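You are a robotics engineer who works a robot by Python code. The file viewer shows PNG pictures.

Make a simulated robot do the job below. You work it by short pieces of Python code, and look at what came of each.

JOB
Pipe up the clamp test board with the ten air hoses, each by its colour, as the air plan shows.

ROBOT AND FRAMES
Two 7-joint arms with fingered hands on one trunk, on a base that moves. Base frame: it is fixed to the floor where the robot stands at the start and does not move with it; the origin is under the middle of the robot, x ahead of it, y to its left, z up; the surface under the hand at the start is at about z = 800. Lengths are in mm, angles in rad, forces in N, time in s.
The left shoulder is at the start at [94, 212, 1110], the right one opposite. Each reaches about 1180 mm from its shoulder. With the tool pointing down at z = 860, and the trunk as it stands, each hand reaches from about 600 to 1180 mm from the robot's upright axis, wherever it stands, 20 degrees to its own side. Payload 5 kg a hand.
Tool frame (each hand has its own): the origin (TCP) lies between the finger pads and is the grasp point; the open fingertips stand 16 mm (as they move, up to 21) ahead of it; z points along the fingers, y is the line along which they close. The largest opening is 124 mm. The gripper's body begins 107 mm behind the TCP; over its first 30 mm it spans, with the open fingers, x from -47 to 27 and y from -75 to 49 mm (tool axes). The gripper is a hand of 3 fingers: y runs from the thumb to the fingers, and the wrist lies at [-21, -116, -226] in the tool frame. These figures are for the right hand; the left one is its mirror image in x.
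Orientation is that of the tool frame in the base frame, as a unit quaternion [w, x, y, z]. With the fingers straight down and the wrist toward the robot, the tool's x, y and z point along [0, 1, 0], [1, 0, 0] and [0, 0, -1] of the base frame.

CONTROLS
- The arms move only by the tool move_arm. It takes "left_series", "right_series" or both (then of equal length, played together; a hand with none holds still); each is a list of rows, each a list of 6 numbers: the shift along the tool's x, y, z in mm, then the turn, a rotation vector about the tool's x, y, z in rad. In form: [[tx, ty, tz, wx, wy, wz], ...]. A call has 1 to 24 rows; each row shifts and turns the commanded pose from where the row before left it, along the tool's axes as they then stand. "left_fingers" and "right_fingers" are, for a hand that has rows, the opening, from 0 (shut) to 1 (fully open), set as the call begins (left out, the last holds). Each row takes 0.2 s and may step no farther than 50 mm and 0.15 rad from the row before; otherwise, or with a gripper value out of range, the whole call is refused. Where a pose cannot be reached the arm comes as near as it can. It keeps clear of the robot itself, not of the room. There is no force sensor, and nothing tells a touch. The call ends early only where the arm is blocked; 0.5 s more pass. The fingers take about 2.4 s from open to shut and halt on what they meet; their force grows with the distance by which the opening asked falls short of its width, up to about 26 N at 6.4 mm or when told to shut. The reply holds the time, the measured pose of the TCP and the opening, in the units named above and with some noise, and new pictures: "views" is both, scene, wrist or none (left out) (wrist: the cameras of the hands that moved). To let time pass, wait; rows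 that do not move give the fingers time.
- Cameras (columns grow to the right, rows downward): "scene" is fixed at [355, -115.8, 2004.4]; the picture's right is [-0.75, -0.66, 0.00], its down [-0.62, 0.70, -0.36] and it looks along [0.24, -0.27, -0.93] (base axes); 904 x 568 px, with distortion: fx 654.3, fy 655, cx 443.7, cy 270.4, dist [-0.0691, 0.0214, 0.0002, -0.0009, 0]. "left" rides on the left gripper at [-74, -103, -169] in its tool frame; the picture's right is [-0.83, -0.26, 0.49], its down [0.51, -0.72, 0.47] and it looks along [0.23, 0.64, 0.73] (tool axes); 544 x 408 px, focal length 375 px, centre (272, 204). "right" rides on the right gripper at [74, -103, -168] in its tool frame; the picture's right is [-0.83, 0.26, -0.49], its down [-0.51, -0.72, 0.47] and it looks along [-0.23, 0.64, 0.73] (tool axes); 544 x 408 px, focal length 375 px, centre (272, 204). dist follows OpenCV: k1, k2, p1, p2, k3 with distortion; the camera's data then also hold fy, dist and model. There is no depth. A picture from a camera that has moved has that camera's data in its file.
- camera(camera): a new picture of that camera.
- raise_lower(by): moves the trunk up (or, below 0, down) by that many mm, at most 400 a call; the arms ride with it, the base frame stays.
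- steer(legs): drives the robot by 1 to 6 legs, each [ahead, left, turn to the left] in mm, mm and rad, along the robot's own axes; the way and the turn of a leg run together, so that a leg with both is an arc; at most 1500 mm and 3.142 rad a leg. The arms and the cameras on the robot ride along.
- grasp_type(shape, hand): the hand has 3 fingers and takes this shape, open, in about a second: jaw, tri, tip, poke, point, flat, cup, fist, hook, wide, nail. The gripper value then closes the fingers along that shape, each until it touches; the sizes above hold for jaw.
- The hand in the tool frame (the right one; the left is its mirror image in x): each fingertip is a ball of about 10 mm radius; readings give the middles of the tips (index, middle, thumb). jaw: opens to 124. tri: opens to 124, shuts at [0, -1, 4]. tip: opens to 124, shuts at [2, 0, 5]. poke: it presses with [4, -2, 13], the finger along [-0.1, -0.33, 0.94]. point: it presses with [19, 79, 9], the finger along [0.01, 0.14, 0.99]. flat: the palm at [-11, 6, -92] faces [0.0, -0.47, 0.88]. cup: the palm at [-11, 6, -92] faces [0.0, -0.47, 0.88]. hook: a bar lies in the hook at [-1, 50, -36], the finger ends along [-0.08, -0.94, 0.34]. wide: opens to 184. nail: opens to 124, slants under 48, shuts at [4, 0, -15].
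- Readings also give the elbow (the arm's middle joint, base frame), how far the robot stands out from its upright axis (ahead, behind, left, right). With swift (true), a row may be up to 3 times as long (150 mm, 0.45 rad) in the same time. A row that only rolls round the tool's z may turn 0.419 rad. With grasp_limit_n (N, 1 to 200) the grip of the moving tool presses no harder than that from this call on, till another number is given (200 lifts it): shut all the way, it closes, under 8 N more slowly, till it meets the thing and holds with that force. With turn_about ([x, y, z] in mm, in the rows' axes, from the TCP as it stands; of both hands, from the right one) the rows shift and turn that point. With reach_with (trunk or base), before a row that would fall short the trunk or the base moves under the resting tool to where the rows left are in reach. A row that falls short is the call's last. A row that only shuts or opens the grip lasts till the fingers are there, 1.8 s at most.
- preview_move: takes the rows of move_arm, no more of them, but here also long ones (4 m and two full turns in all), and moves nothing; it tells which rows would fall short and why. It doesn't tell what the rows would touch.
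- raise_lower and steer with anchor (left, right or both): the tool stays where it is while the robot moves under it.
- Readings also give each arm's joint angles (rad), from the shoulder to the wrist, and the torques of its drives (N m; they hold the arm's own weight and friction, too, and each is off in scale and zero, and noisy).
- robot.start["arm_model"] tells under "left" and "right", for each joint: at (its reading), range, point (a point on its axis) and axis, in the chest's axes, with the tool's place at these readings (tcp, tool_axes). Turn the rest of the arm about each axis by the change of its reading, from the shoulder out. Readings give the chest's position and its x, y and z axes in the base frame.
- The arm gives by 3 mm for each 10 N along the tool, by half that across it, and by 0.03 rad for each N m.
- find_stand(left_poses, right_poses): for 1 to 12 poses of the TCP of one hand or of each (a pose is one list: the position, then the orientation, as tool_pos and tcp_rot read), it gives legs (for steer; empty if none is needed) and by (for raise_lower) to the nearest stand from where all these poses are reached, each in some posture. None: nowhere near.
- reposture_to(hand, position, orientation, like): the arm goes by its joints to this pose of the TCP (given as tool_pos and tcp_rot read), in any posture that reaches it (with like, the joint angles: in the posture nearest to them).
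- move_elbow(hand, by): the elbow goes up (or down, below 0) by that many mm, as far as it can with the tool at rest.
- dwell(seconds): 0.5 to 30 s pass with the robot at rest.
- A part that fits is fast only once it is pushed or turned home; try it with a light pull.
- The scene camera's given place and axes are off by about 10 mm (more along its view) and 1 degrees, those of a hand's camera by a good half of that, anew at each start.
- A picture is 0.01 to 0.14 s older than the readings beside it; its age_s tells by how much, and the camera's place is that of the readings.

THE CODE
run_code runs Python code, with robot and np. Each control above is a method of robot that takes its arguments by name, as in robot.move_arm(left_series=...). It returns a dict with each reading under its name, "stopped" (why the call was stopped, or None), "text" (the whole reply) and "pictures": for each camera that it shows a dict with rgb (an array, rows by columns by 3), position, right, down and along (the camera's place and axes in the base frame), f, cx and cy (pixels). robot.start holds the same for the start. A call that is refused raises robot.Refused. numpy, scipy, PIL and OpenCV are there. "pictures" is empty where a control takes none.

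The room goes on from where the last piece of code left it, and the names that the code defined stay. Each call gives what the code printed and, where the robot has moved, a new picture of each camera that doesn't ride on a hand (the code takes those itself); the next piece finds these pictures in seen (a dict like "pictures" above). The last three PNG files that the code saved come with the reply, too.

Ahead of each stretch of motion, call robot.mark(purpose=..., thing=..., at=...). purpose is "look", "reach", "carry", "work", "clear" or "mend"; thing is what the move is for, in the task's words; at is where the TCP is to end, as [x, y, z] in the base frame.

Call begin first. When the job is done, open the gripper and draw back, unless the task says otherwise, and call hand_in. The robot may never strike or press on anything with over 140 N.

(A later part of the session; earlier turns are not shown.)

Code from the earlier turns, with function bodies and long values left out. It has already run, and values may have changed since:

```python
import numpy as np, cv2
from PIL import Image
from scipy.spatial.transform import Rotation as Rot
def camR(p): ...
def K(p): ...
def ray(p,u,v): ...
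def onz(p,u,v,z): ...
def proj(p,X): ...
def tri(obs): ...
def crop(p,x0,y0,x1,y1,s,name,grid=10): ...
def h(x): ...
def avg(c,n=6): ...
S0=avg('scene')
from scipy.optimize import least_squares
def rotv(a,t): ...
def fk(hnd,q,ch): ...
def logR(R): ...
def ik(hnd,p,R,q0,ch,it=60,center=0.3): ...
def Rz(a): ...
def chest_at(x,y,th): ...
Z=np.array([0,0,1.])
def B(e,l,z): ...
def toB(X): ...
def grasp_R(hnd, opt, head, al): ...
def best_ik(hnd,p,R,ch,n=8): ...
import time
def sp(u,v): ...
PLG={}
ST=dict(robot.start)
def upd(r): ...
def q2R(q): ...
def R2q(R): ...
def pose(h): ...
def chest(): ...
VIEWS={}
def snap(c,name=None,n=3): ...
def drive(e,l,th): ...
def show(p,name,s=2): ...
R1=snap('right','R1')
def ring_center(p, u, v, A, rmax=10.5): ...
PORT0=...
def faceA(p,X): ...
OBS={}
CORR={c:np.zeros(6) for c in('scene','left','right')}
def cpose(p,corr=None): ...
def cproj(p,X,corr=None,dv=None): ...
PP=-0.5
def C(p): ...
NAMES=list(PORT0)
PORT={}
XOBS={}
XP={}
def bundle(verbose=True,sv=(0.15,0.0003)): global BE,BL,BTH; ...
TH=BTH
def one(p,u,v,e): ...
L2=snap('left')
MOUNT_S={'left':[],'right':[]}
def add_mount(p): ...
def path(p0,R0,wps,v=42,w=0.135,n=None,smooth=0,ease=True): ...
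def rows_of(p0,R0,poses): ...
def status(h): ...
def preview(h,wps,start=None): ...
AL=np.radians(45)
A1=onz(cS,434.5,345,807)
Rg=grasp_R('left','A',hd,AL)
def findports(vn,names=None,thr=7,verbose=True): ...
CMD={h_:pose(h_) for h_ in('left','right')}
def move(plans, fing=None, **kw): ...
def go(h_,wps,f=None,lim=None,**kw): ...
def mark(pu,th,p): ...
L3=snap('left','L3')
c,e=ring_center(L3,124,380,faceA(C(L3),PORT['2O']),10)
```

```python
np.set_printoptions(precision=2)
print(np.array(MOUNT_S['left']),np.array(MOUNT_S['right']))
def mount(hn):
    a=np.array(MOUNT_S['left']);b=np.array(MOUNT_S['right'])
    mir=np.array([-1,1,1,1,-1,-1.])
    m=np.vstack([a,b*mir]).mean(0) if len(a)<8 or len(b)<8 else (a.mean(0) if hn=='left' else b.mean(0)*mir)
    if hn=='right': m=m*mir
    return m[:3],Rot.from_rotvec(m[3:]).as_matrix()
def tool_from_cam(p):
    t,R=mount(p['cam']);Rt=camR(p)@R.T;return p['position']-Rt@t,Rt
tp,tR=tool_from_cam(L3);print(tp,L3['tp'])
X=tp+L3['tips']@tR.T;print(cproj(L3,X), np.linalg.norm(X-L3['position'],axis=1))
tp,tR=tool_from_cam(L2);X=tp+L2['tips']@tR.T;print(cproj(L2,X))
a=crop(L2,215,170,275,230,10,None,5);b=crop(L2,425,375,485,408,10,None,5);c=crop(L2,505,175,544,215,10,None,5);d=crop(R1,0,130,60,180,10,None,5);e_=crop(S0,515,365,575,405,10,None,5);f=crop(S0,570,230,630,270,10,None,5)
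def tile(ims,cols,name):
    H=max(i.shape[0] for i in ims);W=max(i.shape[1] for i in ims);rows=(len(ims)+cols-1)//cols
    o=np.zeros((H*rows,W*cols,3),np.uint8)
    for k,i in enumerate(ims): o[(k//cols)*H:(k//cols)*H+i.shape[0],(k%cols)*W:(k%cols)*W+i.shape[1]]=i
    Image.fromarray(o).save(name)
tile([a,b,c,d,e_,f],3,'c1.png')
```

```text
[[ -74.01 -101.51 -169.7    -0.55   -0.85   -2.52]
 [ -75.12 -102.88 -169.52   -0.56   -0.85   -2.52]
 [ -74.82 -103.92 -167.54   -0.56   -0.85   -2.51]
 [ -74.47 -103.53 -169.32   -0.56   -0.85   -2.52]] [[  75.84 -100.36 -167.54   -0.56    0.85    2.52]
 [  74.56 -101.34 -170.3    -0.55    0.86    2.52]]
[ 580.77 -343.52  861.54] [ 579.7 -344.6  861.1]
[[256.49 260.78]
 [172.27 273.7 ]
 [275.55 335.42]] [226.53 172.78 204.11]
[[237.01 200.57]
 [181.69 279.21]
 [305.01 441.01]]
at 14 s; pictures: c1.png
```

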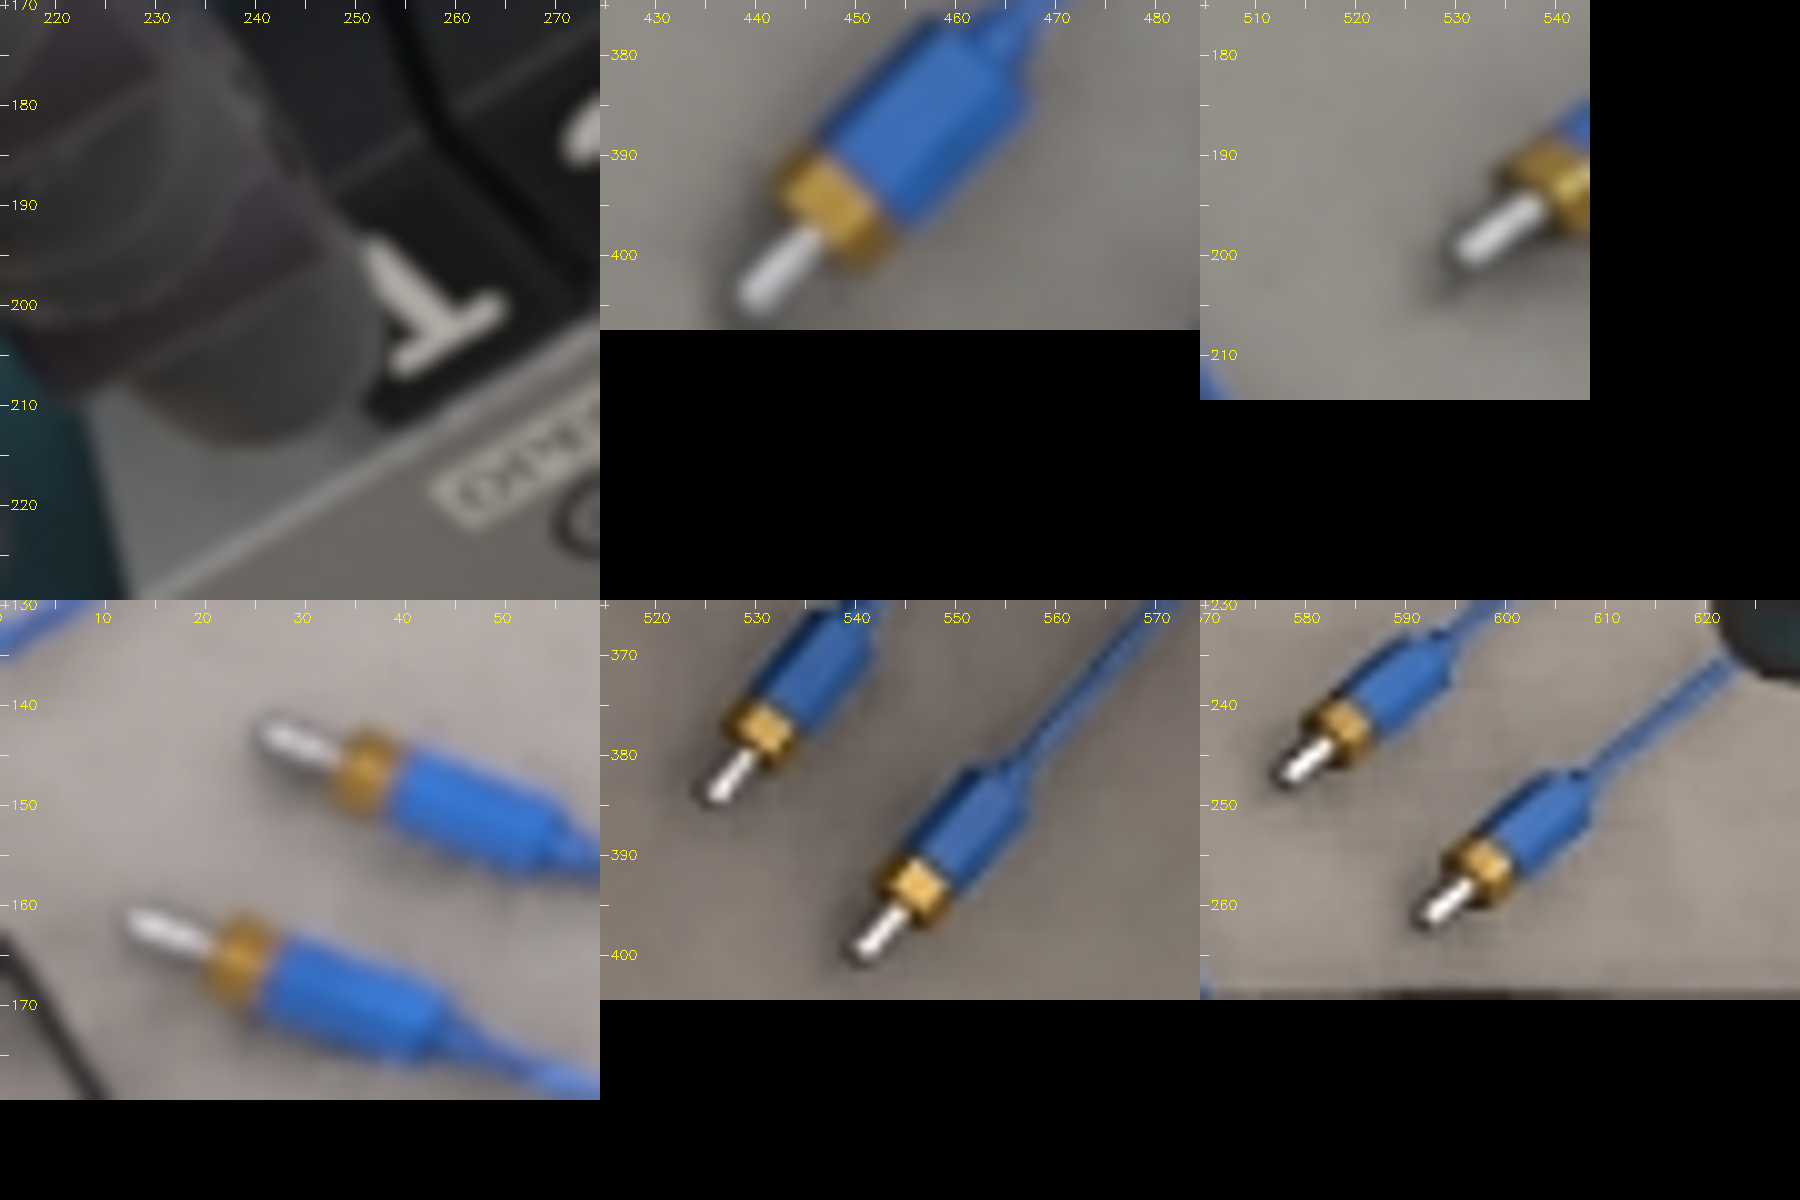

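```python
for k,l in {'b1at':[('L3',308.3,20.8),('S0',526.3,383.5),('L2',440.5,403.5)],'b3at':[('L3',215.8,156.8),('S0',578.5,246.7),('R1',27.3,143.6),('L2',532,199)],'b3bt':[('L3',216.3,129),('S0',592.8,260.7),('R1',14,162.2)]}.items():
    for v,a,b in l: XOBS[(v,k)]=np.array([a,b])
    XP[k]=tri([(C(VIEWS[v]),a,b) for v,a,b in l])[0]
TIPOBS=[('left',np.array([-1.1,22.7,5.0]),np.array([259.7,258.9])),('left',np.array([-0.8,71.4,2.7]),np.array([239.3,200.5]))]
from scipy.sparse import lil_matrix
DV={}
def bundle(verbose=True,sv=(0.6,0.0015),st=(0.6,0.002),SE=0.3):
    global BTH,BE,BL
    vs=sorted({v for v,k in list(OBS)+list(XOBS) if VIEWS[v]['cam']!='scene'});xn=sorted({k for v,k in XOBS})
    n0=18+4+3*len(NAMES);M={c:mount(c) for c in('left','right')}
    byv={}
    for (v,k),uv in OBS.items(): byv.setdefault(v,[]).append((k,uv,0))
    for (v,k),uv in XOBS.items(): byv.setdefault(v,[]).append((k,uv,1))
    pre={}
    for v in vs:
        p=VIEWS[v];tp,tR=tool_from_cam(p);pre[v]=(tp,tR,p['tp']-tp,logR(p['tR']@tR.T))
    CR={v:camR(VIEWS[v]) for v in byv}
    def unpack(x):
        corr={'scene':x[0:6],'left':x[6:12],'right':x[12:18]}
        th,e0,zl,zu=x[18:22];Eb=np.array([np.cos(th),np.sin(th),0]);Lb=np.array([-np.sin(th),np.cos(th),0]);d=x[22:n0].reshape(-1,3)
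        pts={k:(e0+d[i,0])*Eb+(PORT0[k][0]+d[i,1])*Lb+((zu if PORT0[k][1]>900 else zl)+d[i,2])*Z for i,k in enumerate(NAMES)}
        dv={v:x[n0+6*i:n0+6*i+6] for i,v in enumerate(vs)}
        xp={k:x[n0+6*len(vs)+3*i:n0+6*len(vs)+3*i+3] for i,k in enumerate(xn)}
        return corr,pts,d,dv,xp
    ix=NAMES.index
    def res(x,rep=False):
        corr,pts,d,dv,xp=unpack(x);o=[]
        for v,l in byv.items():
            r=cproj(VIEWS[v],[xp[k] if t else pts[k] for k,_,t in l],corr,dv.get(v))-np.array([u for _,u,t in l])
            o.append((r/np.array([0.5 if t else 0.15 for _,_,t in l])[:,None]).ravel())
            if v in dv:
                tp,tR,a,b=pre[v];dt=dv[v][:3]+np.cross(dv[v][3:],tp-VIEWS[v]['position'])
                o+= [dv[v][:3]/sv[0],dv[v][3:]/sv[1],(dt-a)/st[0],(dv[v][3:]-b)/st[1]]
            if rep and verbose>1: print(v,len(l),'rms',np.sqrt((r**2).mean()).round(2),l[np.abs(r).max(1).argmax()][0],*(() if v not in dv else (np.r_[dv[v][:3],dv[v][3:]*1000].round(1),np.r_[dt-a,(dv[v][3:]-b)*1000].round(1))))
        for c,X,uv in TIPOBS:
            t,R=M[c];q=dict(cam=c,position=t,right=R[:,0],down=R[:,1],along=R[:,2],f=375.1,cx=272.,cy=204.)
            o.append((cproj(q,X,corr)[0]-uv)/1.5)
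            if rep and verbose>1: print('tip',o[-1]*1.5)
        o.append(x[0:3]/10);o.append(x[3:6]/0.017)
        for a in(6,12): o.append(x[a:a+3]/4);o.append(x[a+3:a+6]/0.009)
        o.append((d/[SE,30,0.1]).ravel())
        o.append(np.array([(d[ix(f'{i}C'),j]-d[ix(f'{i}O'),j])/0.05 for i in range(1,9) for j in(0,1)]))
        m=[ix(k) for k in('IN','1C','2C','3C','4C','TEST')]
        o.append(np.diff(d[m,0])/0.05);o.append(np.diff(d[m[1:5],1],2)/0.05)
        return np.concatenate(o)
    x0=np.r_[CORR['scene'],CORR['left'],CORR['right'],BTH,PORT['IN']@BE,PORT['IN'][2],PORT['1O'][2],np.array([[0,PORT[k]@BL-PORT0[k][0],0] for k in NAMES]).ravel(),np.concatenate([DV.get(v,np.zeros(6)) for v in vs]),np.concatenate([XP[k] for k in xn]) if xn else []]
    s=least_squares(res,x0,x_scale='jac',loss='soft_l1',f_scale=2,max_nfev=25)
    corr,pts,d,dv,xp=unpack(s.x)
    CORR.update(corr);PORT.update(pts);XP.update(xp);DV.update(dv);BTH=s.x[18]
    for v in dv: VIEWS[v]['dv']=dv[v]
    BE=np.array([np.cos(BTH),np.sin(BTH),0]);BL=np.array([-np.sin(BTH),np.cos(BTH),0])
    if verbose:
        sd=np.sqrt(np.diag(np.linalg.inv(s.jac.T@s.jac)));np.set_printoptions(precision=2)
        res(s.x,True);print('cost',round(s.cost,1),len(s.fun)-len(s.x))
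        for c,a in(('scene',0),('left',6),('right',12)):print(c,np.r_[corr[c][:3],corr[c][3:]*1000].round(1),'sd',np.r_[sd[a:a+3],sd[a+3:a+6]*1000].round(1))
        print('th',np.degrees(BTH).round(2),s.x[19:22],sd[19:22],' '.join(f'{k}:{v@BL:.1f}' for k,v in PORT.items() if k[-1]!='O'))
def C(p):
    q=dict(p);o,R=cpose(p)
    if 'dv' in p: o=o+p['dv'][:3];R=Rot.from_rotvec(p['dv'][3:]).as_matrix()@R
    q['position']=o;q['right'],q['down'],q['along']=R.T;q['cx']=p['cx']+PP;q['cy']=p['cy']+PP;return q
def tool_of(p):
    tp,tR=tool_from_cam(p)
    if 'dv' in p:
        dR=Rot.from_rotvec(p['dv'][3:]).as_matrix();return p['position']+p['dv'][:3]+dR@(tp-p['position']),dR@tR
    return (tp+p['tp'])/2,Rot.from_rotvec(logR(p['tR']@tR.T)/2).as_matrix()@tR
bundle(2);print({k:toB(v) for k,v in XP.items()})

DIM=dict(af=12.0,Lc=8.0,Lb=22.0,rp=3.7,Lp=13.5,rr=3.5,Lr=6.0)
def frame(d,roll):
    a=np.cross(Z,d);a/=np.linalg.norm(a);b=np.cross(d,a)
    return np.stack([a*np.cos(roll)+b*np.sin(roll),-a*np.sin(roll)+b*np.cos(roll),d],1)
HN=np.array([[np.cos(t),np.sin(t),0] for t in np.radians(30+60*np.arange(6))])
def cast(o,D,dim):
    # plug frame: z along axis, z=0 collar front. returns part id, normal
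    n=len(D);best=np.full(n,1e9);pid=np.full(n,-1);N=np.zeros((n,3))
    Np=np.vstack([HN,[0,0,1],[0,0,-1]]);off=np.r_[[dim['af']/2]*6,0,dim['Lc']+dim['Lb']]
    den=D@Np.T;t=(off-Np@o)/np.where(np.abs(den)<1e-9,1e-9,den)
    te=np.where(den<0,t,-1e9);tx=np.where(den>0,t,1e9);k=te.argmax(1);t0=te.max(1);hit=t0<tx.min(1)
    zz=o[2]+t0*D[:,2];best[hit]=t0[hit];pid[hit]=(k+8*(zz>-dim['Lc']))[hit]
    def cyl(r,z0,z1,idn,cap):
        a=D[:,0]**2+D[:,1]**2;b=o[0]*D[:,0]+o[1]*D[:,1];c=o[0]**2+o[1]**2-r*r;ds=b*b-a*c
        t=(-b-np.sqrt(np.maximum(ds,0)))/a;X=o+t[:,None]*D;ok=(ds>0)&(X[:,2]>z0)&(X[:,2]<z1)&(t<best)
        best[ok]=t[ok];pid[ok]=idn;N[ok]=X[ok]*[1,1,0]/r
        cc=np.array([0,0,cap]);b=D@(o-cc);ds=b*b-((o-cc)@(o-cc)-r*r);t=-b-np.sqrt(np.maximum(ds,0));ok=(ds>0)&(t<best-1e-6)
        best[ok]=t[ok];pid[ok]=idn;N[ok]=(o+t[ok,None]*D[ok]-cc)/r
    cyl(dim['rp'],0,dim['Lp']-dim['rp'],16,dim['Lp']-dim['rp'])
    z=-dim['Lc']-dim['Lb'];cyl(dim['rr'],z-dim['Lr']+dim['rr'],z,17,z-dim['Lr']+dim['rr'])
    return pid,N,best
def seg_hit(o,D,a,b,r):
    # approx depth at which rays pass within r of segment a-b (1e9 if not)
    out=np.full(len(D),1e9)
    for s in np.linspace(0,1,max(2,int(np.linalg.norm(b-a)/3))):
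        c=a+(b-a)*s-o;t=D@c;ds=r*r-(c@c-t*t);out=np.where(ds>0,np.minimum(out,t-np.sqrt(np.maximum(ds,0))),out)
    return out
class PV:
    def __init__(s,p,c,d,occ=(),pad=5,mask=None,ss=3,sig=None):
        s.p=p;s.c=C(p);q=s.c;s.ss=ss;s.sig=sig or (0.55 if p['cam']=='scene' else 0.9)
        pts=proj(q,[c+d*t+v for t in(-35,13) for v in 8*np.vstack([np.eye(3),-np.eye(3)])]);H,W=p['rgb'].shape[:2]
        x0,y0=np.maximum(np.floor(pts.min(0)-pad),0).astype(int);x1,y1=np.minimum(np.ceil(pts.max(0)+pad),[W,H]).astype(int)
        s.box=(x0,y0,x1,y1);s.im=p['rgb'][y0:y1,x0:x1].astype(np.float32);s.h,s.w=s.im.shape[:2]
        U,V=np.meshgrid(x0+(np.arange(s.w*ss)+.5)/ss-.5,y0+(np.arange(s.h*ss)+.5)/ss-.5)
        x=cv2.undistortPoints(np.stack([U,V],-1).reshape(-1,1,2),K(q),np.array(q.get('dist',np.zeros(5)),float)).reshape(-1,2)
        D=np.c_[x,np.ones(len(x))]@camR(q).T;s.D=D/np.linalg.norm(D,axis=1)[:,None];s.o=q['position']
        F=frame(d,0);pid,N,t=cast(F.T@(s.o-c),s.D@F,DIM);m=(pid>=0).reshape(s.h*ss,s.w*ss)
        mm=cv2.dilate(m.astype(np.uint8),cv2.getStructuringElement(cv2.MORPH_ELLIPSE,(2*pad*ss+1,)*2))[ss//2::ss,ss//2::ss]>0
        Dc=s.D.reshape(s.h*ss,s.w*ss,3)[ss//2::ss,ss//2::ss].reshape(-1,3);tc=np.where(pid>=0,t,1e9).reshape(s.h*ss,s.w*ss)[ss//2::ss,ss//2::ss].ravel()
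        for a,b,r in occ:
            th_=seg_hit(s.o,Dc,a,b,r);mm&=~((th_<1e8)&(th_<tc-1)).reshape(s.h,s.w)
        mm&=~((seg_hit(s.o,Dc,c-d*36,c-d*60,3.0)<1e8)&(tc>1e8)).reshape(s.h,s.w)
        if mask is not None: mm&=~mask[y0:y1,x0:x1]
        s.m=mm;g=7 if p['cam']=='scene' else 9
        yy,xx=np.nonzero(mm);gx=np.arange(0,s.w+g,g);gy=np.arange(0,s.h+g,g)
        s.BG=(np.maximum(0,1-np.abs(xx[:,None]-gx)/g)[:,:,None]*np.maximum(0,1-np.abs(yy[:,None]-gy)/g)[:,None,:]).reshape(len(xx),-1)
        s.BG=s.BG[:,s.BG.sum(0)>0.3];s.y=s.im[mm];s.wt=np.ones(len(xx))
    def basis(s,c,d,roll,dim):
        F=frame(d,roll);pid,N,t=cast(F.T@(s.o-c),s.D@F,dim);N=N@F.T@camR(s.c)
        ch=[pid==i for i in range(16)]
        m=(pid==16);ch+=[m,m*N[:,0],m*N[:,1],m*N[:,0]**2,m*N[:,1]**2,m*N[:,0]*N[:,1]]
        m=(pid==17);ch+=[m,m*N[:,0],m*N[:,1]]
        A=np.stack(ch,1).astype(np.float32).reshape(s.h,s.ss,s.w,s.ss,-1).mean((1,3))
        A=cv2.GaussianBlur(A,(0,0),s.sig);return A[s.m]
    def resid(s,c,d,roll,dim,full=False):
        A=s.basis(c,d,roll,dim).astype(float);cov=A[:,:17].sum(1)+A[:,22];bg=1-cov
        G=np.c_[A[:,:8].sum(1)+A[:,22],A[:,8:16].sum(1),A[:,16],bg]
        M=np.c_[G,A,s.BG*bg[:,None]];lam=np.r_[[1e-3]*4,[0.3]*25,[0.05]*s.BG.shape[1]]
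        Mw=M*s.wt[:,None];co=np.linalg.solve(Mw.T@Mw+np.diag(lam),Mw.T@(s.y*s.wt[:,None]));r=M@co-s.y
        if full: return r,co
        r=r*s.wt[:,None];lum=r.mean(1,keepdims=True)
        return np.r_[np.c_[lum*1.0,(r-lum)*1.5].ravel()/6,(co*np.sqrt(lam)[:,None]).ravel()/8]
def dirv(yaw,pit): return np.array([np.cos(yaw)*np.cos(pit),np.sin(yaw)*np.cos(pit),np.sin(pit)])
def fitplug(views,c,d,roll=0,occ=(),prior=None,free=(),masks={},rounds=2,it=5,verbose=True,xf={}):
    x=np.r_[c,np.arctan2(d[1],d[0]),np.arcsin(d[2]),roll,[DIM[k] for k in free]];st=np.r_[[.25]*3,.02,.02,.06,[.25]*len(free)]
    for rd in range(rounds):
        pv=[PV(p,x[:3],dirv(*x[3:5]),occ,pad=6 if rd==0 else 4,mask=masks.get(p['cam'])) for p in views]
        def f(x):
            dim=dict(DIM);dim.update(zip(free,x[6:]));o=[v.resid(x[:3],dirv(*x[3:5]),x[5],dim) for v in pv]
            if prior: o.append(np.array(prior(x[:3],dirv(*x[3:5]),x[5]))*4)
            return np.concatenate(o)
        for k in range(it):
            if rd or k>1:
                dim=dict(DIM);dim.update(zip(free,x[6:]))
                for v in pv: r,_=v.resid(x[:3],dirv(*x[3:5]),x[5],dim,True);v.wt=1/np.sqrt(1+(r**2).mean(1)/10**2)
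            r=f(x);J=np.stack([(f(x+np.eye(len(x))[i]*st[i])-f(x-np.eye(len(x))[i]*st[i]))/2 for i in range(len(x))],1)
            Hh=J.T@J+1e-2*np.eye(len(x));dx=-np.linalg.solve(Hh,J.T@r);dx*=min(1,8/np.abs(dx).max())
            cs=[(f(x+a*dx*st)**2).sum() for a in(0.5,1,2)];a=(0.5,1,2)[int(np.argmin(cs))]
            if min(cs)>(r**2).sum(): break
            x=x+a*dx*st
            if np.abs(a*dx).max()<0.15: break
    sd=np.sqrt(np.diag(np.linalg.inv(Hh)))*st*4
    if verbose: print('fit c',toB(x[:3]).round(1),'yaw/pitch/roll',np.degrees(x[3:6]-[TH,0,0]).round(1),dict(zip(free,x[6:].round(2))) or '','sd',np.r_[sd[:3],np.degrees(sd[3:6])].round(1),'rms',np.sqrt((r**2).mean()).round(2))
    return x[:3],dirv(*x[3:5]),x[5]
def overlay(p,c,d,roll,size=420,half=None,extra=(),ports=(),gain=1.0):
    q=C(p);u=proj(q,c-d*8)[0];sc=q['f']/((c-q['position'])@q['along']);hf=int((half or 36)*sc);s=max(1,size//(2*hf))
    x0,y0=int(u[0])-hf,int(u[1])-hf;a=crop(p,x0,y0,x0+2*hf,y0+2*hf,s,None,0);a=np.clip(255*(a/255.)**(1/gain),0,255).astype(np.uint8);F=frame(d,roll)
    def px(X): return np.round(((proj(q,X)-[x0,y0])+.5)*s*8).astype(np.int32)
    an=np.radians(60*np.arange(6));hexa=np.c_[np.cos(an),np.sin(an),0*an]*DIM['af']/np.sqrt(3)
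    def dots(P_,col):
        for i in range(len(P_)):
            A_,B_=P_[i]/8,P_[(i+1)%len(P_)]/8;n=max(1,int(np.linalg.norm(B_-A_)/7))
            for t in np.arange(n)/n: cv2.circle(a,tuple(np.round((A_+(B_-A_)*t)*8).astype(int).tolist()),6,col,-1,cv2.LINE_AA,3)
    for z0,z1 in((0,-DIM['Lc']),(-DIM['Lc'],-DIM['Lc']-DIM['Lb'])):
        dots(cv2.convexHull(px(np.vstack([c+(hexa+[0,0,z])@F.T for z in(z0,z1)])))[:,0],(0,255,0))
    g=np.array([[np.cos(t)*np.cos(w),np.sin(t)*np.cos(w),np.sin(w)] for t in np.arange(16)*np.pi/8 for w in np.arange(5)*np.pi/8])*DIM['rp']
    dots(cv2.convexHull(px(c+np.vstack([g+[0,0,DIM['Lp']-DIM['rp']],g[::5]])@F.T))[:,0],(0,255,255))
    for X in extra: cv2.circle(a,tuple(px(X)[0].tolist()),20,(255,0,255),-1,cv2.LINE_AA,3)
    for k in ports: dots(px(PORT[k]+11*np.array([np.cos(t)*BL+np.sin(t)*Z for t in np.arange(16)*np.pi/8])),(255,255,0))
    return a
t0=time.time()
fits={}
for k,tk in(('red1','r1t'),('red2','r2t')):
    d=dirv(PLG[k][1],0);c=XP[tk]-d*9.8
    fits[k]=fitplug([L3,L2,S0],c,d,0,free=('af','Lc','Lb','rp','Lp'))
print(time.time()-t0)
tile([overlay(p,*fits[k]) for k in fits for p in(L3,L2,S0)],3,'c1.png')
```

```text
S1 20 rms 0.07 TEST
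L0 3 rms 0.05 AIR [-0.3 -0.3 -0.1  0.1 -0.4  0.5] [ 0.4  0.1  0.4 -1.6  0.4 -1.2]
R0 14 rms 0.04 TEST [-0.7 -0.3  0.8  0.5 -0.6 -0.1] [ 0.8  0.4 -0.7 -1.4  1.4 -1. ]
L1 14 rms 0.03 IN [ 0.4  0.2 -0.4  0.4  0.1 -0.2] [-0.2  0.4  0.3  1.3 -0.8  1.1]
R1 7 rms 0.13 b3at [-0.5  0.1 -0.6 -0.6  1.8 -0.2] [ 0.5 -0.2  0.6  1.4 -1.4 -0.3]
L2 18 rms 0.12 b1at [ 0.6 -0.5  0.4 -1.   0.1 -0.1] [-0.7 -0.1 -0.9 -0.6 -1.5 -0.4]
L3 6 rms 0.14 b3at [-0.6 -0.4 -0.2  0.2  0.5 -0.9] [ 0.3  0.6  0.2  0.9 -0.9  0. ]
S0 12 rms 0.2 b3at
tip [-0.77  1.41]
tip [-0.03  0.3 ]
cost 34.4 232
scene [-8.8  4.7  0.3 17.5  5.2 -6.8] sd [2.1 2.4 1.6 2.  1.7 1.7]
left [-3.9 -3.  -0.8  8.5 13.5 -5.9] sd [0.8 0.8 0.9 2.  1.7 1.4]
right [ 5.8 -3.  -1.9  2.4 11.4 11.1] sd [1.1 1.3 1.2 2.2 1.8 1.6]
th -18.15 [788.81 874.98 935.1 ] [0.75 1.01 0.98] AIR:137.7 5C:44.4 6C:-40.8 IN:-138.7 TEST:-343.0 7C:-441.0 8C:-526.1 GAUGE:-619.2 1C:-180.7 2C:-220.8 3C:-260.8 4C:-300.9
{'r1t': array([ 688.78, -159.77,  805.7 ]), 'r2t': array([ 675.1 , -197.61,  805.75]), 'b1at': array([ 514.5 , -260.18,  807.11]), 'b3at': array([ 692.94, -502.96,  807.73]), 'b3bt': array([ 653.54, -509.63,  808.36])}
fit c [ 678.2 -155.9  806.1] yaw/pitch/roll [-19.7  -1.1  -1.3] {'af': np.float64(11.93), 'Lc': np.float64(8.0), 'Lb': np.float64(20.69), 'rp': np.float64(3.1), 'Lp': np.float64(15.28)} sd [0.2 0.2 0.2 0.4 0.5 1.3] rms 0.53
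fit c [ 664.8 -193.4  806.4] yaw/pitch/roll [-18.6   0.6   0.1] {'af': np.float64(11.68), 'Lc': np.float64(7.89), 'Lb': np.float64(21.22), 'rp': np.float64(3.0), 'Lp': np.float64(13.97)} sd [0.2 0.2 0.2 0.5 0.5 1.1] rms 0.49
22.82575750350952
at 14 s; pictures: c1.png
```

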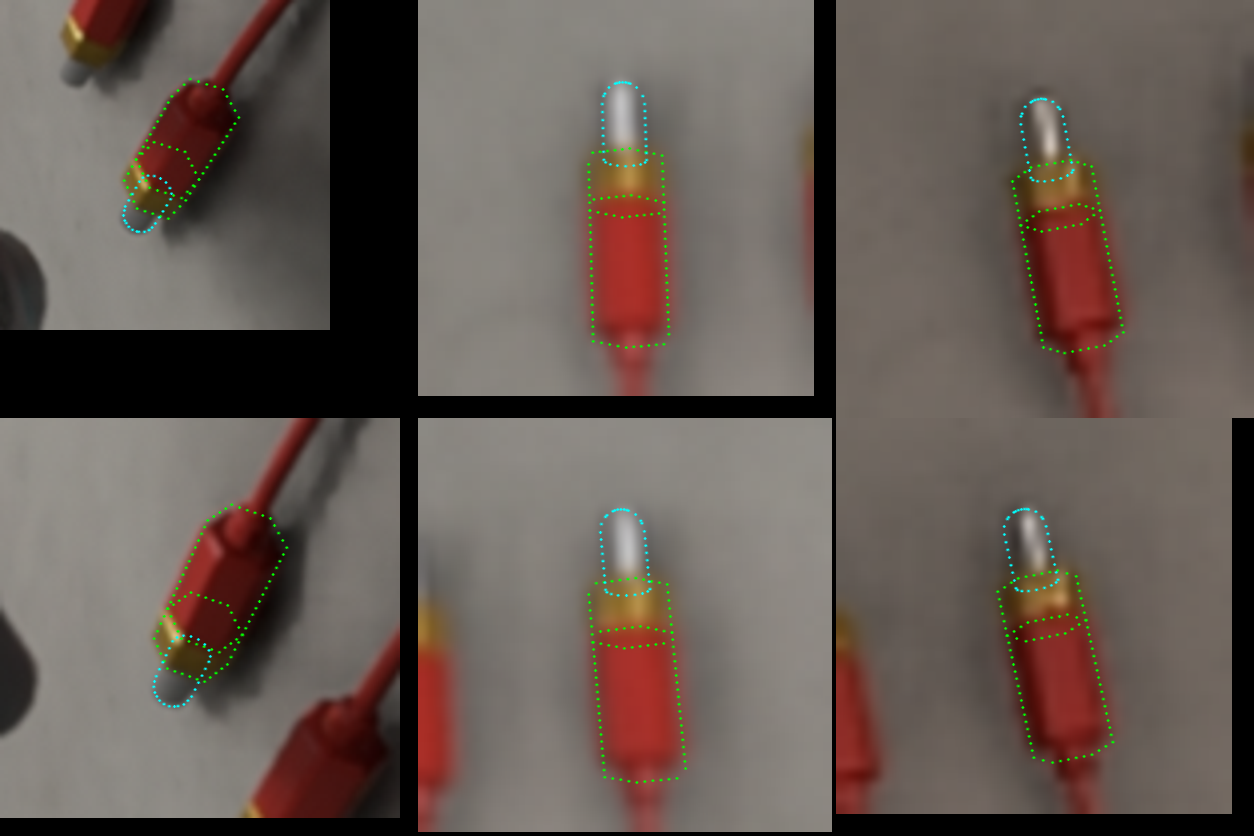

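```python
DIM.update(af=11.9,Lc=8.0,Lb=21.0,rp=3.2,Lp=14.0)
TH=BTH;E=BE.copy();Lv=BL.copy()
def grasp_pose(hn,c,d,al=AL,s=-19.0,z=813.3):
    R=grasp_R(hn,'A',np.arctan2(d[1],d[0]),al);dh=np.array([d[0],d[1],0]);dh/=np.linalg.norm(dh)
    mid=R@np.array([(0.7 if hn=='right' else -0.7),0.3,4.6])
    p=c+dh*s-mid;p[2]=z;return p,R
def comp(hn,act,des):
    # command that brings the actual pose (act, seen at the present command) to des
    p0,R0=CMD[hn];return des[0]-(act[0]-p0),des[1]@act[1].T@R0
c,d,ro=fits['red1'];G=grasp_pose('left',c,d);act=tool_of(L3);print(toB(act[0]),toB(CMD['left'][0]),toB(G[0]),logR(act[1]@CMD['left'][1].T)*1000)
g=comp('left',act,G)
go('left',[(g[0]+Z*20,g[1]),g],v=22)
L4=snap('left','L4');add_mount(L4)
print(toB(tool_of(L4)[0]))
tile([crop(L4,215,200,355,380,5,None),overlay(L4,c,d,ro,600)],2,'c1.png')
```

```text
[ 658.25 -146.18  861.28] [ 656.78 -147.53  862.  ] [ 658.06 -147.27  813.3 ] [-3.   -4.29  2.25]
left t 15.4 B [ 657.3 -149.5  815.4] open 26.4 tips [-2.0, 22.1, 5.0] [0.0, -23.9, 4.0] q [1.908, 1.021, -1.511, 2.073, 1.538, -0.522, -1.244] elb [ 314.  371. 1034.]
   err [ 0.7 -0.9  1.4] [-5. -5. -0.]
[ 657.96 -148.95  815.46]
at 15 s; pictures: scene, c1.png
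```

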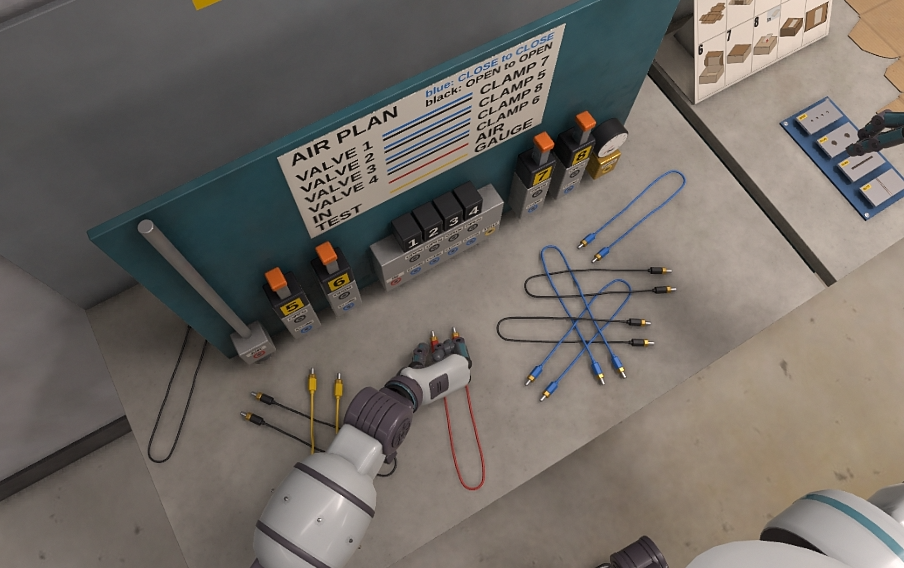

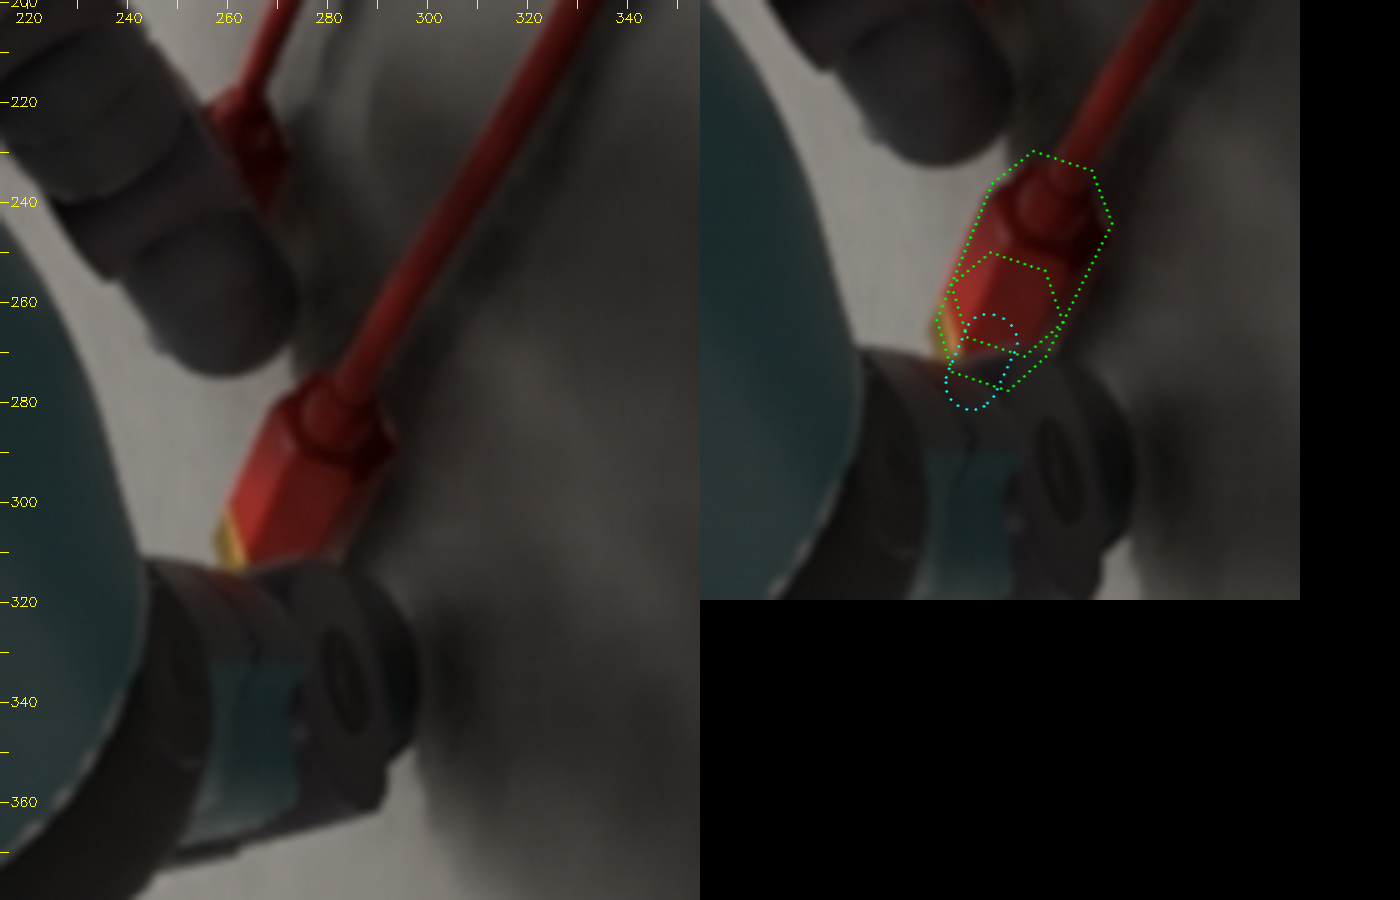

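```python
move({'left':[CMD['left']]},{'left':0})
L5=snap('left','L5');add_mount(L5)
tile([crop(L5,215,200,355,380,5,None),overlay(L5,c,d,ro,600)],2,'c1.png')
```

```text
left t 17.1 B [ 656.5 -149.   816.6] open 5.7 tips [-3.1, 10.0, 4.9] [4.8, -8.2, 1.1] q [1.908, 1.023, -1.51, 2.075, 1.538, -0.524, -1.243] elb [ 309.  373. 1034.]
   err [-0.1 -0.4  2.6] [-3. -8. -1.]
at 17 s; pictures: scene, c1.png
```

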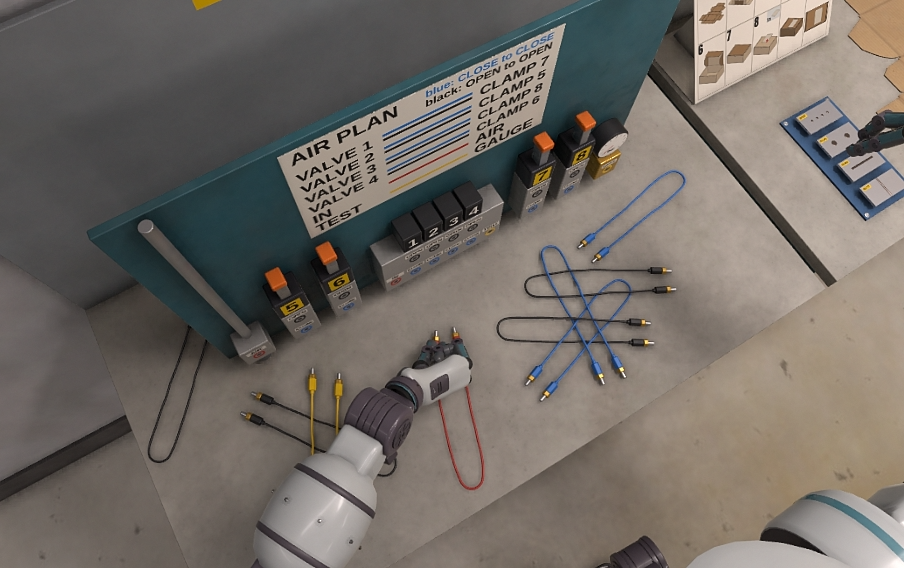

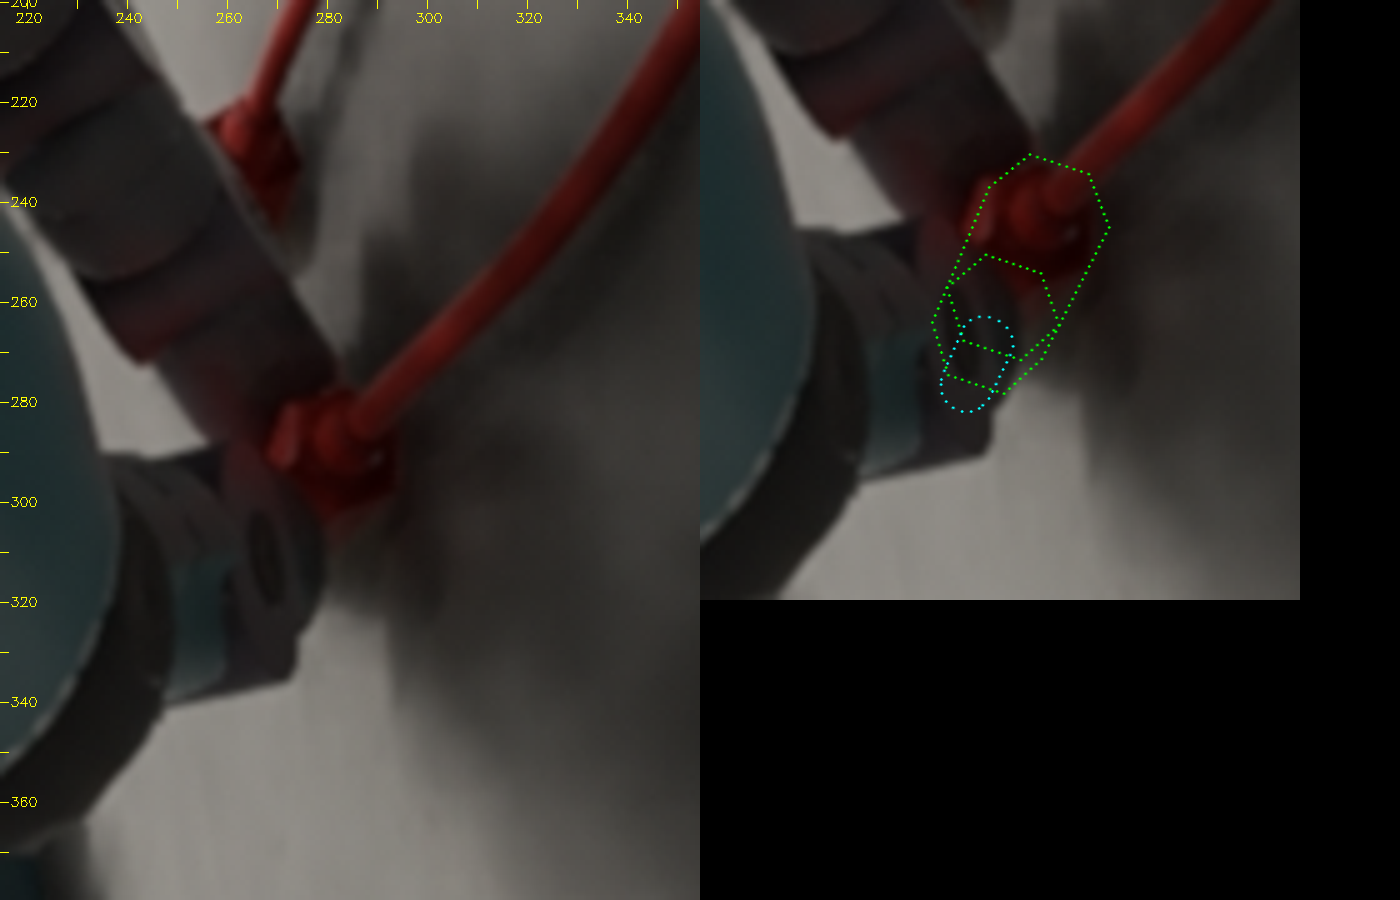

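```python
p,R=CMD['left'];mark('mend','red hose plug',p+Z*35)
move({'left':[(p,R),(p+Z*3,R),(p+Z*18,R),(p+Z*35,R)]},{'left':0.22})
r=upd(robot.grasp_type(shape='nail',hand='left'));status('left')
move({'left':[CMD['left']]},{'left':0.2})
print(ST['left_fingertips'])
L6=snap('left','L6');add_mount(L6);S2=snap('scene','S2')
tile([crop(L6,175,180,365,380,5,None),crop(S2,395,310,485,400,10,None)],2,'c1.png')
```

```text
left t 19.4 B [ 656.8 -147.8  849.1] open 21.1 tips [-2.3, 22.1, 5.5] [-0.6, -22.2, 4.0] q [1.941, 1.03, -1.475, 2.091, 1.567, -0.576, -1.222] elb [ 313.  376. 1046.]
   err [0.3 0.8 0.1] [ 1. -3.  0.]
left t 20.4 B [ 657.  -147.9  849.1] open 118.2 tips [0.1, 68.7, 3.8] [-0.4, -70.1, 3.7] q [1.941, 1.03, -1.475, 2.091, 1.569, -0.576, -1.223] elb [ 313.  376. 1046.]
left t 23.0 B [ 656.9 -147.8  849. ] open 24.3 tips [-5.1, 20.7, -14.6] [-2.9, -23.4, -17.1] q [1.941, 1.03, -1.475, 2.091, 1.569, -0.576, -1.223] elb [ 313.  376. 1046.]
   err [ 0.3  0.8 -0. ] [ 2. -3. -2.]
[[-5.1, 20.7, -14.6], [13.2, -3.7, -57.3], [-2.9, -23.4, -17.1]]
at 23 s; pictures: scene, c1.png
```

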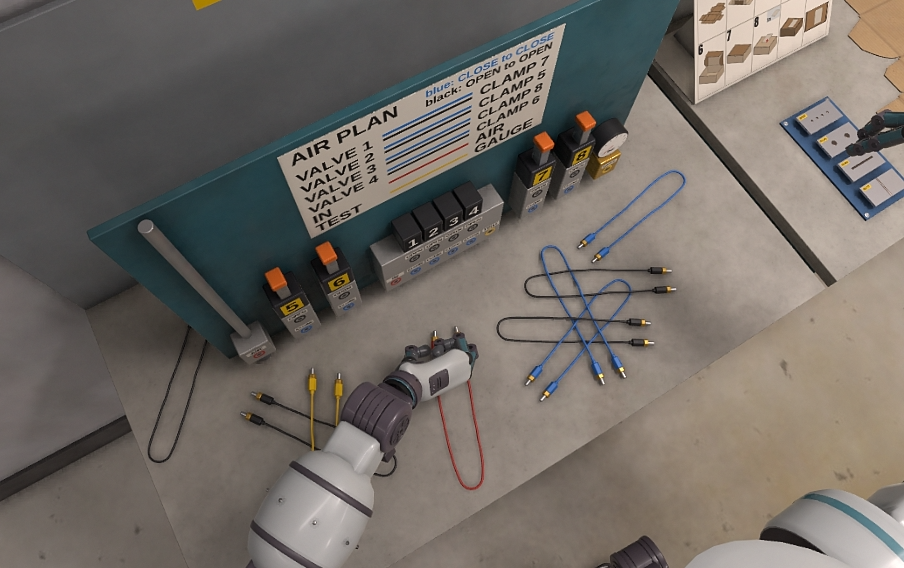

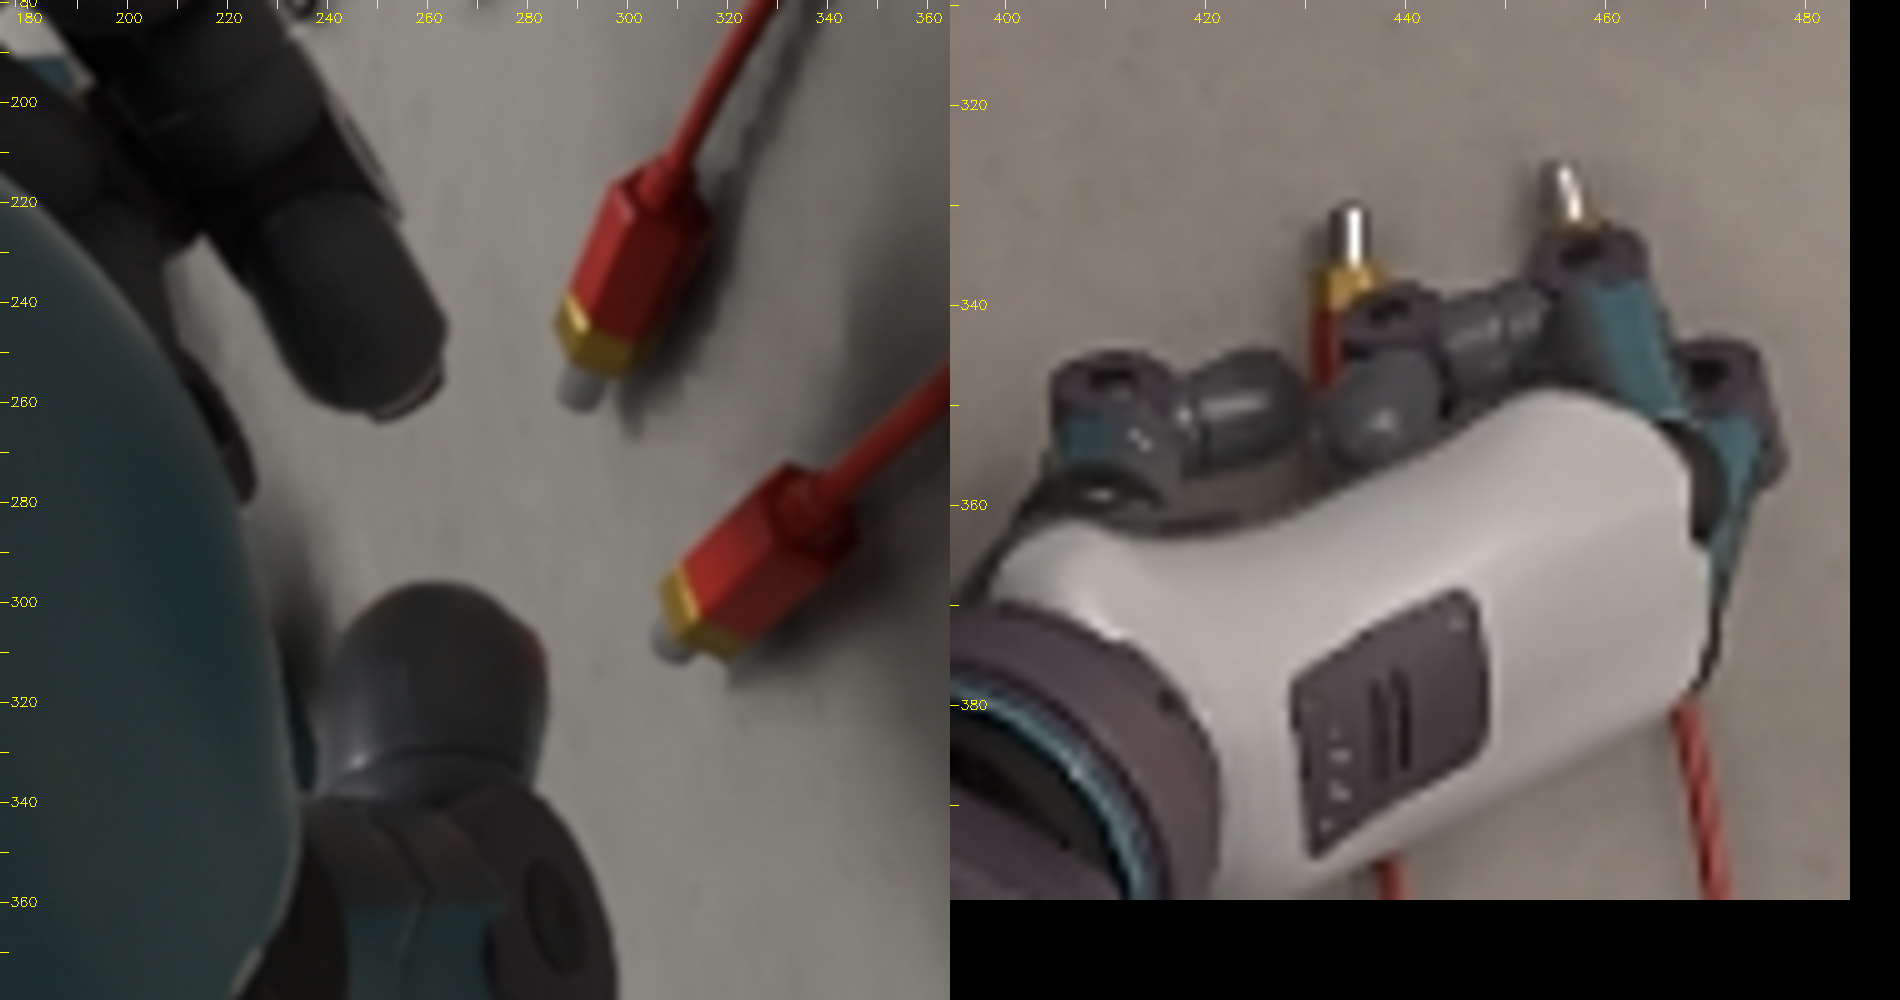

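```python
L6b=snap('left',n=10)
def gam(a,g=2.0): return np.clip(255*(a/255.)**(1/g),0,255).astype(np.uint8)
t,R=mount('left');q=dict(cam='left',position=t,right=R[:,0],down=R[:,1],along=R[:,2],f=375.1,cx=272.,cy=204.)
print(cproj(q,L6['tips']),np.linalg.norm(L6['tips']-t,axis=1))
def st(a,lo,hi): return np.clip((a.astype(float)-lo)/(hi-lo)*255,0,255).astype(np.uint8)
tile([st(crop(L6b,215,215,280,280,12,None,5),10,110),st(crop(L6b,230,285,295,350,12,None,5),10,110)],2,'c1.png')
def flat(z=806.0,sz=0.5): return lambda c,d,ro:[(c[2]-z)/sz,d[2]/0.01]
c,d,ro=fits['red1'];d=dirv(np.arctan2(d[1],d[0])-0.15,0)
c=onz(C(S2),434.5,336.5,806)
fits['red1']=fitplug([L6],c,d,0,prior=flat(sz=0.2))
c,d,ro=fits['red2'];fits['red2']=fitplug([L6],c-Lv*5,d,0,prior=flat(sz=0.2))
tile([overlay(p,*fits[k]) for k in fits for p in(L6,S2)],4,'c2.png')
```

```text
[[248.18 246.2 ]
 [175.55 271.55]
 [262.6  319.67]] [209.07 172.74 185.34]
fit c [ 679.2 -158.3  806. ] yaw/pitch/roll [-30.1  -0.3  -5.1]  sd [0.2 0.4 0.2 0.4 0.3 1. ] rms 0.59
fit c [ 665.6 -199.6  806. ] yaw/pitch/roll [-16.7   0.2  -0.5]  sd [0.2 0.4 0.2 0.5 0.4 1.2] rms 0.49
at 23 s; pictures: c1.png, c2.png
```

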